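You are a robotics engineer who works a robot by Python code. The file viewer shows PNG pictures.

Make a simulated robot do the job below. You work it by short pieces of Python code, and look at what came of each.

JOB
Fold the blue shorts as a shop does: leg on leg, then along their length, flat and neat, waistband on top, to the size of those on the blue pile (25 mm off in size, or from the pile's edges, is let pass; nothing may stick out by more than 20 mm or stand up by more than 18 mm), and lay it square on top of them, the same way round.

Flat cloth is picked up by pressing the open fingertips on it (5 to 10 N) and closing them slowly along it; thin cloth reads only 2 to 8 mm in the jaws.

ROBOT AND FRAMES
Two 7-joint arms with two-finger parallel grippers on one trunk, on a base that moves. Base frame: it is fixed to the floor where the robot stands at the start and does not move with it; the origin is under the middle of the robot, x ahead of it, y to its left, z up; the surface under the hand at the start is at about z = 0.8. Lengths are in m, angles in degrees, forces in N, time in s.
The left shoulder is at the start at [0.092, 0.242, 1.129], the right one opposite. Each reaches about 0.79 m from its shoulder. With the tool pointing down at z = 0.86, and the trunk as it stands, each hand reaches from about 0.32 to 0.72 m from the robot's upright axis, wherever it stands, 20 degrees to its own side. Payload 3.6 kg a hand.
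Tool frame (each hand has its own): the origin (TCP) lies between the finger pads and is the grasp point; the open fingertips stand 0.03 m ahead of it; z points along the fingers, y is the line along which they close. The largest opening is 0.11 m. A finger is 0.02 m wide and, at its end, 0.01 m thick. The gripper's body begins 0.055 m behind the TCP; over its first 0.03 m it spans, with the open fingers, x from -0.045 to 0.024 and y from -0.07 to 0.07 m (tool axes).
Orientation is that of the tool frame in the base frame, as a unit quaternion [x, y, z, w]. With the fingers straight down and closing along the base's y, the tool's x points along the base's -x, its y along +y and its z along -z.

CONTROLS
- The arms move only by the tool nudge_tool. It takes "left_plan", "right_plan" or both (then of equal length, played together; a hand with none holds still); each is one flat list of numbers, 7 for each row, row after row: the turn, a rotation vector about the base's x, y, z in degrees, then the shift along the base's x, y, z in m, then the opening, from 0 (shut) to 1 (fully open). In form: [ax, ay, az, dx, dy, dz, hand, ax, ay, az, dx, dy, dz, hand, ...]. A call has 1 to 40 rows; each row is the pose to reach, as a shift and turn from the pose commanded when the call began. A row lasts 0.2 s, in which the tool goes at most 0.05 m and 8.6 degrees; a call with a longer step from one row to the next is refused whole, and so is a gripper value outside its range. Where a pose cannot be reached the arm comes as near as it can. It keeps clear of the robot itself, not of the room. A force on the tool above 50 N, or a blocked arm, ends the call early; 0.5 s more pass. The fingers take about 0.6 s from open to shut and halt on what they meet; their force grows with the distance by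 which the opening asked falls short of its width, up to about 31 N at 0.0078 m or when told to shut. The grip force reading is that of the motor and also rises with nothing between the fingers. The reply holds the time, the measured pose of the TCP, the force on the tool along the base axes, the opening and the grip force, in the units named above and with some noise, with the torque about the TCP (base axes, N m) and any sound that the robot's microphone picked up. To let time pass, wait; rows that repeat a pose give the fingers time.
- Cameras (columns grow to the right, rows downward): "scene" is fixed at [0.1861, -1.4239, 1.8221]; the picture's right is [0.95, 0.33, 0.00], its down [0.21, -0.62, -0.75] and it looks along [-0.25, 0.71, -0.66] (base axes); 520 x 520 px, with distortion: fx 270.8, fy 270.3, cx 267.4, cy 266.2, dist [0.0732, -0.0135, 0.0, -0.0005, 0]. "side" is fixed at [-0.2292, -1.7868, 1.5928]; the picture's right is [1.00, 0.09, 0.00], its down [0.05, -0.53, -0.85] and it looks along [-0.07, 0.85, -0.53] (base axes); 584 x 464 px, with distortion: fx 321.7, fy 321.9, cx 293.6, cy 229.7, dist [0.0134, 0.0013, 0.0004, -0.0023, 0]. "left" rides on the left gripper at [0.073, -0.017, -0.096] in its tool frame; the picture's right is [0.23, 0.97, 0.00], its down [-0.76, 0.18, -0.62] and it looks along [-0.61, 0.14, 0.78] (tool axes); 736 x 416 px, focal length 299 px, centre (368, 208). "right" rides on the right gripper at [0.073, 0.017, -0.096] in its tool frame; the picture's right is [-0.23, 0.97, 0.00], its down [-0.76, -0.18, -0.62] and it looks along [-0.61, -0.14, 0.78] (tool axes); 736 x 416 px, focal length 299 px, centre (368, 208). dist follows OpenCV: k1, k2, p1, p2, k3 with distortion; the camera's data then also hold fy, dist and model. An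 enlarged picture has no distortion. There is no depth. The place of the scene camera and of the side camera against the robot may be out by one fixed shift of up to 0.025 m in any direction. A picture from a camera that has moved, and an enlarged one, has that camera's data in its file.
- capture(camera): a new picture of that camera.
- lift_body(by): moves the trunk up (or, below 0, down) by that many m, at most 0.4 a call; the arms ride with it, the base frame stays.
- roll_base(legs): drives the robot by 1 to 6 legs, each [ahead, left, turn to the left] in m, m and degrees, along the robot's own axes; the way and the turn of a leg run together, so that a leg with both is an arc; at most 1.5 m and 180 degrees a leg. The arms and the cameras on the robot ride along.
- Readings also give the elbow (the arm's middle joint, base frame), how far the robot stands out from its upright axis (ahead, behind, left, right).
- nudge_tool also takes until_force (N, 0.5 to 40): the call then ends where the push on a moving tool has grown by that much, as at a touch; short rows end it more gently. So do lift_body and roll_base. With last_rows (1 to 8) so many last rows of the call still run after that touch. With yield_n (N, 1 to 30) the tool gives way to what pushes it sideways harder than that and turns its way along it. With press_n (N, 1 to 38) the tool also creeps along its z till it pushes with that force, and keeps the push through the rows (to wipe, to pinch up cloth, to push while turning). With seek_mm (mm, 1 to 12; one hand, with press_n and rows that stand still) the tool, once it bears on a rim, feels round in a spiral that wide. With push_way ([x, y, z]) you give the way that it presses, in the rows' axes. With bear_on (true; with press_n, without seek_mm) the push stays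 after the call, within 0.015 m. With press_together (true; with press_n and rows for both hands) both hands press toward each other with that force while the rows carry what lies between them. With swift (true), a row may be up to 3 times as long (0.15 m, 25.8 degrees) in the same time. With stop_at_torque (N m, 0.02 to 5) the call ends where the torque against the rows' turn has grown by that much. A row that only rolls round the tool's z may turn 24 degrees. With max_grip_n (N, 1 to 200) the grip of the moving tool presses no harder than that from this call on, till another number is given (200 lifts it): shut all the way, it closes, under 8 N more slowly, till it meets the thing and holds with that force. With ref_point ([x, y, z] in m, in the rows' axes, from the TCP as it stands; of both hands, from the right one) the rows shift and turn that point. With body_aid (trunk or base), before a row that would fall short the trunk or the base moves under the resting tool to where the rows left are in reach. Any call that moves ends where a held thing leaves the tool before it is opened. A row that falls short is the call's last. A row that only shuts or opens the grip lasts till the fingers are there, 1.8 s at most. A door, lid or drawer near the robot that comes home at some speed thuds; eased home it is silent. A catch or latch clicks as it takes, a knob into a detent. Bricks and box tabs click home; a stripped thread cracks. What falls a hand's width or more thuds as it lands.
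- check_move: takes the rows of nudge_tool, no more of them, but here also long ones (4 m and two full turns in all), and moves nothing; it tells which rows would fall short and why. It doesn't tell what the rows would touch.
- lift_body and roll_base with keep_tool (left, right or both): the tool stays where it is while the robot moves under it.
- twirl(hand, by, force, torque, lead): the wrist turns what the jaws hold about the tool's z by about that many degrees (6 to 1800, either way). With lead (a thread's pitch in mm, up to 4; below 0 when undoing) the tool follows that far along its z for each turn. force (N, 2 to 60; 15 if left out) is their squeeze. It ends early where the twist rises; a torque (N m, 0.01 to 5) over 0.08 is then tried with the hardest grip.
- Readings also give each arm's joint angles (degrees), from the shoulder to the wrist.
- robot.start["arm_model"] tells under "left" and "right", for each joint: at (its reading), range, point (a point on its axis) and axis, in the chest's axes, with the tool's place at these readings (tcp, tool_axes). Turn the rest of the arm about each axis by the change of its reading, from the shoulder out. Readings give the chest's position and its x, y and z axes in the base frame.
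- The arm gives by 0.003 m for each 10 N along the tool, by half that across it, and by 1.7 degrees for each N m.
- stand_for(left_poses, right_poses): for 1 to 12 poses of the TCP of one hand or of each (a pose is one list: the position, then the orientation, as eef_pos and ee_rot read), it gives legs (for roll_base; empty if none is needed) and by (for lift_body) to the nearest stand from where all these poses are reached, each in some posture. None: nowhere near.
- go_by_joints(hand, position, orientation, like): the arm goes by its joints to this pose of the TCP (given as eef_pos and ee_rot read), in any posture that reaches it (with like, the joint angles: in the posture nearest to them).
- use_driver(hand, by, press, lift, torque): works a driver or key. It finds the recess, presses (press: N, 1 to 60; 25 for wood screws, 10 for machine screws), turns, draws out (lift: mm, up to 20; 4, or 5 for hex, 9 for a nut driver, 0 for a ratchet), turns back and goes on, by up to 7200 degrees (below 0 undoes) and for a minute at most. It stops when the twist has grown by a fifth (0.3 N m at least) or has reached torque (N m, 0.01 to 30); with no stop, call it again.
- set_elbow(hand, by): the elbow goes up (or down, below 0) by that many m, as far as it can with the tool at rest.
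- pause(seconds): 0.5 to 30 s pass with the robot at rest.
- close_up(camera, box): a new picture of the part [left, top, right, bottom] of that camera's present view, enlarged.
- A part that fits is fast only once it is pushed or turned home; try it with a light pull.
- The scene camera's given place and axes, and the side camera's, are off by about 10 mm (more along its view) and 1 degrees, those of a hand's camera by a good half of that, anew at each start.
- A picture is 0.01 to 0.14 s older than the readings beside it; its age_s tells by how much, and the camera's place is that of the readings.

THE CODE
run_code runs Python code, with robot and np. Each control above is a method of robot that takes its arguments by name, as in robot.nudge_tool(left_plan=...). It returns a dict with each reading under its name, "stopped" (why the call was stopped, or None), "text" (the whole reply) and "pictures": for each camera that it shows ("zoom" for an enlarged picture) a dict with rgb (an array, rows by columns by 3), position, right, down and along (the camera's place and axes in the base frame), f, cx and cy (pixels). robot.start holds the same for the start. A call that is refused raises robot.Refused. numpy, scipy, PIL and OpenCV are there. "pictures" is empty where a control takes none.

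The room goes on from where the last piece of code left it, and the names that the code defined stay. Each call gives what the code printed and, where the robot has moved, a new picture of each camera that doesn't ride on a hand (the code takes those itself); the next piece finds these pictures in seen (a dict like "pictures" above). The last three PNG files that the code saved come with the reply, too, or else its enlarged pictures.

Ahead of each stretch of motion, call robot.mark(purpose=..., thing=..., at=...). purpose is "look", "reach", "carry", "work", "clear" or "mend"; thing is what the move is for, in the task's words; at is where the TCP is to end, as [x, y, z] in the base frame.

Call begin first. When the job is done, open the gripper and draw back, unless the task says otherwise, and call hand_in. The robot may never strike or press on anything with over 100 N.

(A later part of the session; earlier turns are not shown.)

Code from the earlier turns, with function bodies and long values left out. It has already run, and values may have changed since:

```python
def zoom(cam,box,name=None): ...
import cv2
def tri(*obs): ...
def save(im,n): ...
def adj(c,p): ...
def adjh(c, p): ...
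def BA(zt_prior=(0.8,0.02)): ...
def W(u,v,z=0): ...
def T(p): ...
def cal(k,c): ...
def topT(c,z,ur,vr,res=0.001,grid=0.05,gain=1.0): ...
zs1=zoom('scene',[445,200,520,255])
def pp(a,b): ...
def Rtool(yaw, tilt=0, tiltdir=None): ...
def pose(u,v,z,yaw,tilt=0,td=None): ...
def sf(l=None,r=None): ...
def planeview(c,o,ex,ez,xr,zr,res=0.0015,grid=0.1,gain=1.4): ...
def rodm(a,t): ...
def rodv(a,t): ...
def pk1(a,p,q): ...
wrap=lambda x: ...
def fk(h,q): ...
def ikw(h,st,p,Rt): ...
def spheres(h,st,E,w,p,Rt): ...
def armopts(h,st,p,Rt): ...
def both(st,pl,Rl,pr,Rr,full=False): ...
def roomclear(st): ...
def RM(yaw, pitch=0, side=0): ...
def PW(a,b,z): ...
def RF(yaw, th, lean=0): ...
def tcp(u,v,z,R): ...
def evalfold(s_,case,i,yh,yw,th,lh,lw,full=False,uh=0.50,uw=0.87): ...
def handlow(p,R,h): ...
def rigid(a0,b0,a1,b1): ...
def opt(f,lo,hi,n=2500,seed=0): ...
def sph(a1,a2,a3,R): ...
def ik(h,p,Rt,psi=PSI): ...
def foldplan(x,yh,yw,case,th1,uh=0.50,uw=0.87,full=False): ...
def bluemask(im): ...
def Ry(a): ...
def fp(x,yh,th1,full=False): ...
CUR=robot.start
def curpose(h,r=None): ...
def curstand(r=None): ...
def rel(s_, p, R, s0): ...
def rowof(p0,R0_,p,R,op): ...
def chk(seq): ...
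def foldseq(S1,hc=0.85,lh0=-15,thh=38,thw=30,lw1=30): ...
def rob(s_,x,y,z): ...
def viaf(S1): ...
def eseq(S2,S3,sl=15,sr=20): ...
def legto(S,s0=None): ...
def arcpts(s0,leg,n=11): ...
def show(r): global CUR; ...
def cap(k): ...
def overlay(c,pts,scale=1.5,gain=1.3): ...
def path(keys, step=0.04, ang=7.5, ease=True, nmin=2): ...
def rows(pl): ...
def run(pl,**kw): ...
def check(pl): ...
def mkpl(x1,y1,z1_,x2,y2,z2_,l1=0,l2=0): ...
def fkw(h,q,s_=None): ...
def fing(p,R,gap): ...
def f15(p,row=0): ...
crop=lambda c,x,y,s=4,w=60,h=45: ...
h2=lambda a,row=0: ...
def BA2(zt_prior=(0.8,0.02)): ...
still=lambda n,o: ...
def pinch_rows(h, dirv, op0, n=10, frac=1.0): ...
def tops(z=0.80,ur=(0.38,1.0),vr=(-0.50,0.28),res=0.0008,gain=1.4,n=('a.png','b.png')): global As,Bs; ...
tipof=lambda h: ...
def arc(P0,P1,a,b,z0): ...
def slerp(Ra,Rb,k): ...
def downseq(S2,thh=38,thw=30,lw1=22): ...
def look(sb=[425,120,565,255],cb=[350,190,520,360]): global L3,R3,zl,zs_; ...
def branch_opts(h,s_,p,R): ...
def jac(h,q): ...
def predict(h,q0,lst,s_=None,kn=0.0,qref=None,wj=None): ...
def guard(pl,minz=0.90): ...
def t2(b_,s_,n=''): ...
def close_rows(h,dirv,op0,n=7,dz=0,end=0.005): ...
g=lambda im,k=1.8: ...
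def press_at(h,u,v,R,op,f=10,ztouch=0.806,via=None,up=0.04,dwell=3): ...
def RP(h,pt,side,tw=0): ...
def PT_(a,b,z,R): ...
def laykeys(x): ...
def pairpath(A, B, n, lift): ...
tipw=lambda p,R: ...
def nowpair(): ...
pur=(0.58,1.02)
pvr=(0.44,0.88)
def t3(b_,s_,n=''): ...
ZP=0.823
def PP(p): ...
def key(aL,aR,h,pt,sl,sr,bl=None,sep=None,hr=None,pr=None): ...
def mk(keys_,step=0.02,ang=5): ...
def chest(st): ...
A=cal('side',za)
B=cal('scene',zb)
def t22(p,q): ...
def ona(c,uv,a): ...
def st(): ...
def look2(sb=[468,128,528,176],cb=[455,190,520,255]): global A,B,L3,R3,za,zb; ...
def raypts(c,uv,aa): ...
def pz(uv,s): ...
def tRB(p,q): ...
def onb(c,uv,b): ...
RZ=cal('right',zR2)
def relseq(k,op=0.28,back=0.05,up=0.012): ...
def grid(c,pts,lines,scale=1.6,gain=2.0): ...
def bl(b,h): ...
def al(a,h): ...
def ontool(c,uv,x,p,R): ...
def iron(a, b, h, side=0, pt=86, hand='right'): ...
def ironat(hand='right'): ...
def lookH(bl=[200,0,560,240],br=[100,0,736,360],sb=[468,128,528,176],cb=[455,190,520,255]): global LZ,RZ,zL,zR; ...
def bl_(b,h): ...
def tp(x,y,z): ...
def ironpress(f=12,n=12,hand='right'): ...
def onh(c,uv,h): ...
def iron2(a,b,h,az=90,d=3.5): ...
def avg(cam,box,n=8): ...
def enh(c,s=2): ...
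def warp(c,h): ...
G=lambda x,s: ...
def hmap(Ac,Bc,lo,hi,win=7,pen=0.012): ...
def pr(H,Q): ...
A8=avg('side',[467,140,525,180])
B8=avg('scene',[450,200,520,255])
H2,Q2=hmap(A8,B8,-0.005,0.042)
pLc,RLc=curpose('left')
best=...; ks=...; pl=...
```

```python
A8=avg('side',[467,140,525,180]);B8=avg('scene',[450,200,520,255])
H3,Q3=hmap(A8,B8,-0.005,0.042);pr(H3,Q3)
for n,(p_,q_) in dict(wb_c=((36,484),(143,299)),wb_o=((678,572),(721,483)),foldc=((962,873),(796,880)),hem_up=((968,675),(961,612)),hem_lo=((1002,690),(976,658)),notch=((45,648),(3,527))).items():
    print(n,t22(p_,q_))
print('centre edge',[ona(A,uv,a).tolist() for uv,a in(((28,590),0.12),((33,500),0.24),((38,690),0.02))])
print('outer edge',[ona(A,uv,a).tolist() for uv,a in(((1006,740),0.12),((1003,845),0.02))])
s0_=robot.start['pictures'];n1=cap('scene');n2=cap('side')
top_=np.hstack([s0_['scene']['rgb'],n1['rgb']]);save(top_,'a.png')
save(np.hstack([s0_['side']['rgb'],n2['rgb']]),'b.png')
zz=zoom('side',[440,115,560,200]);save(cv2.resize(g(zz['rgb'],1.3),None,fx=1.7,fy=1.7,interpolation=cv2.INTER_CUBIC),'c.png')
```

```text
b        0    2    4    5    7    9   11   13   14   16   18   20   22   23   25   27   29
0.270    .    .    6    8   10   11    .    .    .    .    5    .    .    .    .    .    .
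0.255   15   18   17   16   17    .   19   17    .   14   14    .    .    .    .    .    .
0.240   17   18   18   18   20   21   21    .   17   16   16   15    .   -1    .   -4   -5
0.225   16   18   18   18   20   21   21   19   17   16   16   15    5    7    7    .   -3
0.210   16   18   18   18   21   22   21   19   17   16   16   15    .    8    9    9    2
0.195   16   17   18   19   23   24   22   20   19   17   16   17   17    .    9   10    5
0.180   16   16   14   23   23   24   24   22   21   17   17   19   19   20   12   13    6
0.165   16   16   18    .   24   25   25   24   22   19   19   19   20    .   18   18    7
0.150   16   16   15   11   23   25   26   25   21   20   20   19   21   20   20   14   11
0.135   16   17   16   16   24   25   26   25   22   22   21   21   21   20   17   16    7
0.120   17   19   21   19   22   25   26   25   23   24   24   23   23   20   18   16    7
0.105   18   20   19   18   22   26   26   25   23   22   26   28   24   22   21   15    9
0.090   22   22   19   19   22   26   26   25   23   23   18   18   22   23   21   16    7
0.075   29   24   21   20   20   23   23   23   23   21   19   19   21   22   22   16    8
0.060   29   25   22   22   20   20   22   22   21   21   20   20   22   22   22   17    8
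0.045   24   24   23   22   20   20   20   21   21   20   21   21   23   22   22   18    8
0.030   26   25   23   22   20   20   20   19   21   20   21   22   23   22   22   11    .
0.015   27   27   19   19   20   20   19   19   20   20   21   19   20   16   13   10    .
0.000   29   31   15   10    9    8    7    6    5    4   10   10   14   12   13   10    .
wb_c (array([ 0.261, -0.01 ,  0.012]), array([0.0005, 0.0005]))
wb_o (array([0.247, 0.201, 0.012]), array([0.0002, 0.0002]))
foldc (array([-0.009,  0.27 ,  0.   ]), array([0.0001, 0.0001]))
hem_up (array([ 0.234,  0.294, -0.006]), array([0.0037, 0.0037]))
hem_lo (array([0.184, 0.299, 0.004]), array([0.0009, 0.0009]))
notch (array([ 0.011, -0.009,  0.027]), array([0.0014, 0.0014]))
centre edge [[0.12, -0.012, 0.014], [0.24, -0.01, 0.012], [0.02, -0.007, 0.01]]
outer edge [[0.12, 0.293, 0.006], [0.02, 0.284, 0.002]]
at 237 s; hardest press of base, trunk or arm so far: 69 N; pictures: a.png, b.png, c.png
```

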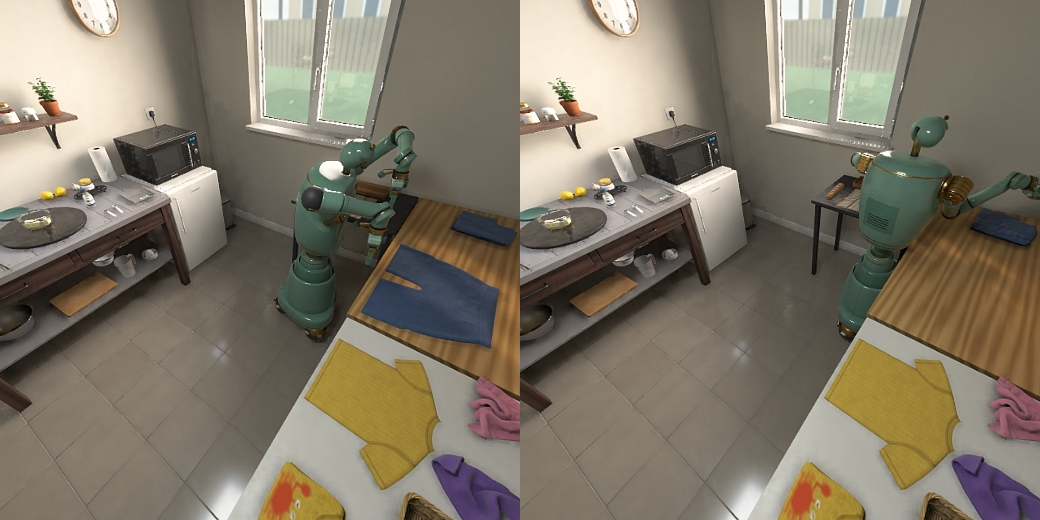

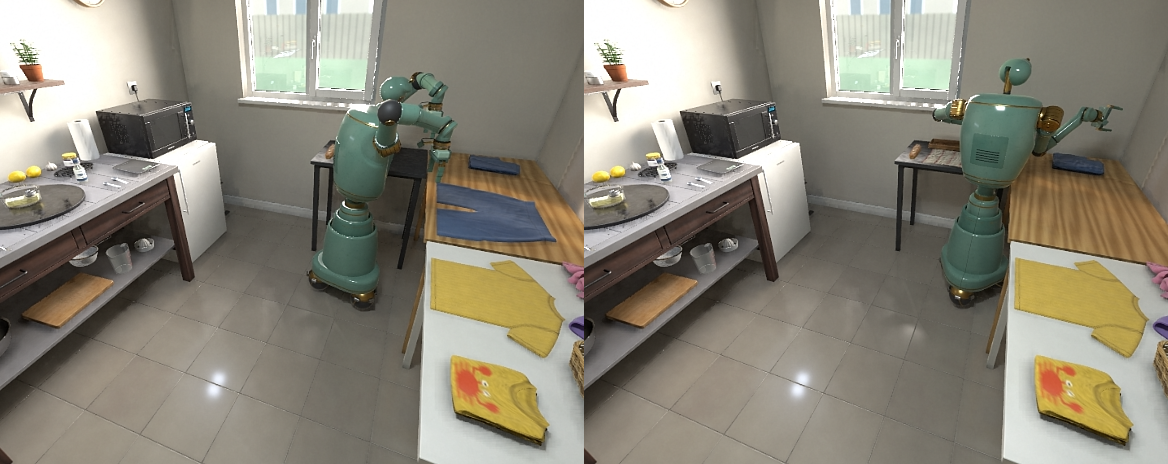

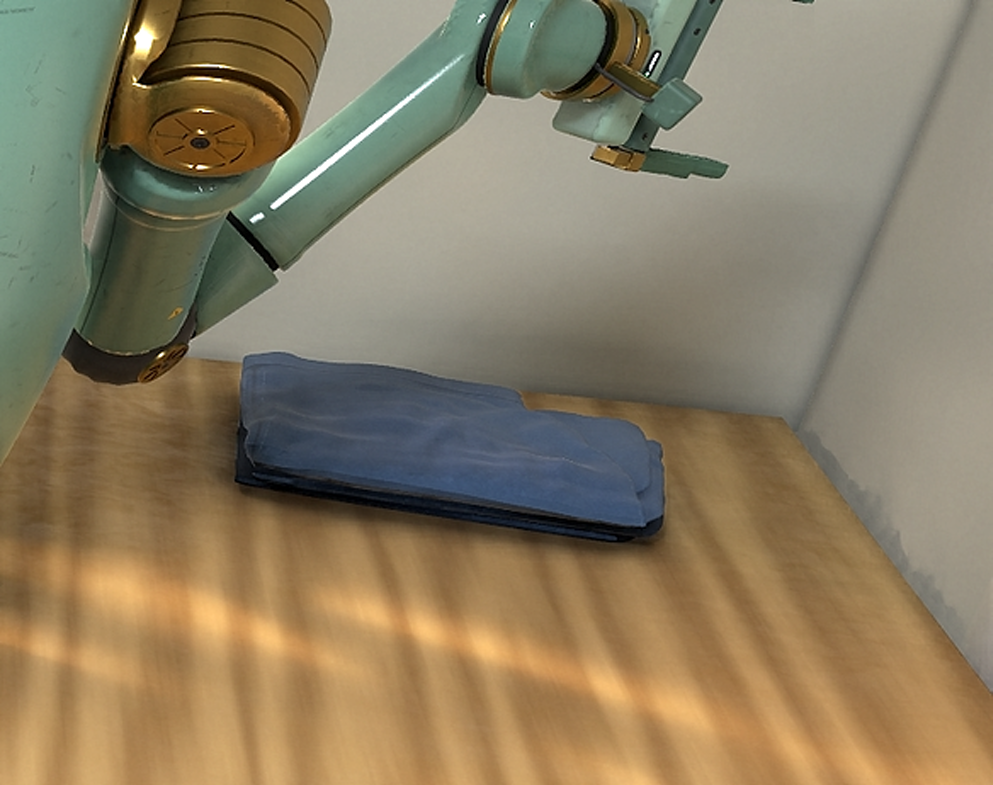

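```python
def tRS(p,q,cam):
    P,res=tri((RZ,pz(p,1.5)),(cam,pz(q,2)));return PP(P).round(3),np.round(res,4)
for n,(p_,q_,h) in dict(hem_up=((861,298),(961,612),0.006),hem_lo=((912,230),(976,658),0.002),wb=((893,474),(721,483),0.008)).items():
    print(n,onh(RZ,pz(p_,1.5),h),tRS(p_,q_,B))
print('hem at waist seam',onh(RZ,pz((952,452),1.5),0.01))
R3=cap('right');Rc=cal('right',R3)
pile=[(0,0,.003),(0.264,0,.002),(0.262,0.185,.003),(0.235,0.19,.003),(0.205,0.203,0),(0.199,0.284,-.003),(0.183,0.301,-.006),(0.02,0.287,-.006),(0.003,0.273,0),(0,0,.003)]
save(grid(Rc,{},[((255,255,0),[PW(a,b-0.008,ZP+h) for a,b,h in pile])],scale=1.6,gain=1.6),'a.png')
ims=[topT(cal('scene',zs1),ZP,pur,pvr,0.0008,gain=1.6),topT(cal('scene',zoom('scene',[445,190,520,255])),ZP+0.012,pur,pvr,0.0008,gain=1.6)]
print([np.shape(i) for i in ims]);save(np.hstack(ims),'b.png')
```

```text
hem_up [0.23  0.288 0.006] (array([ 0.246,  0.293, -0.01 ]), array([0.0008, 0.0008]))
hem_lo [0.194 0.302 0.002] (array([ 0.195,  0.3  , -0.   ]), array([0.0018, 0.0018]))
wb [0.267 0.202 0.008] (array([ 0.281,  0.203, -0.003]), array([0.0003, 0.0003]))
hem at waist seam [0.229 0.202 0.01 ]
[(550, 550, 3), (550, 550, 3)]
at 237 s; hardest press of base, trunk or arm so far: 69 N; pictures: a.png, b.png
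```

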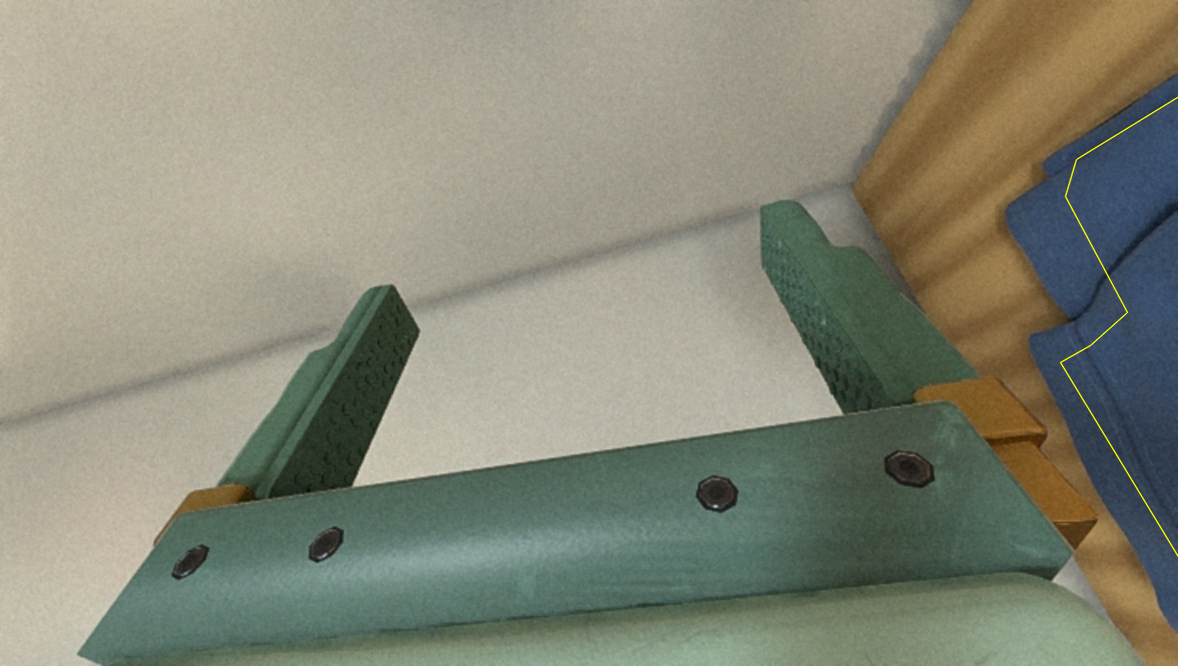

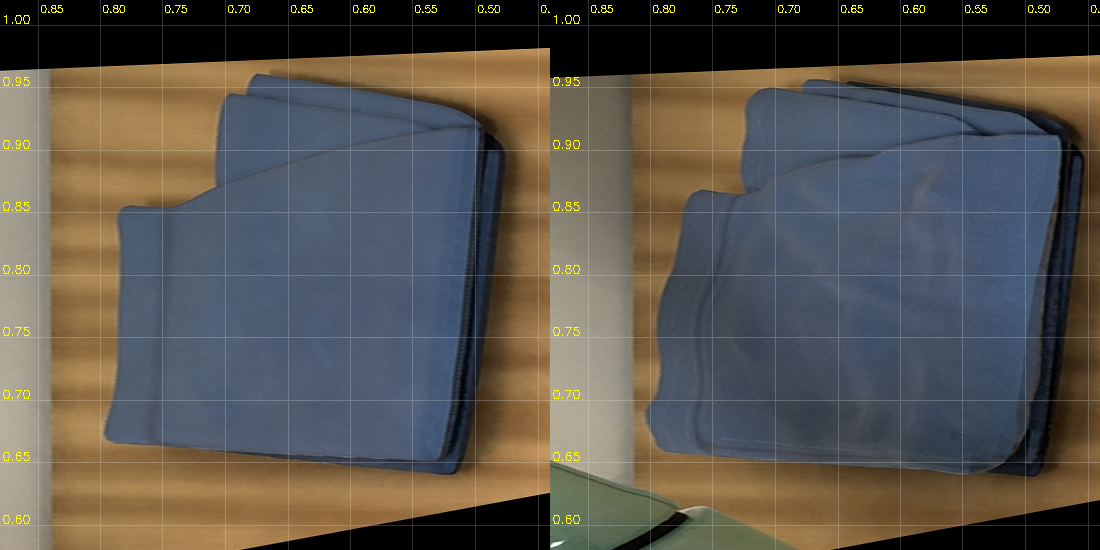

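Request:
hand_in()

```text
Handed in.
```

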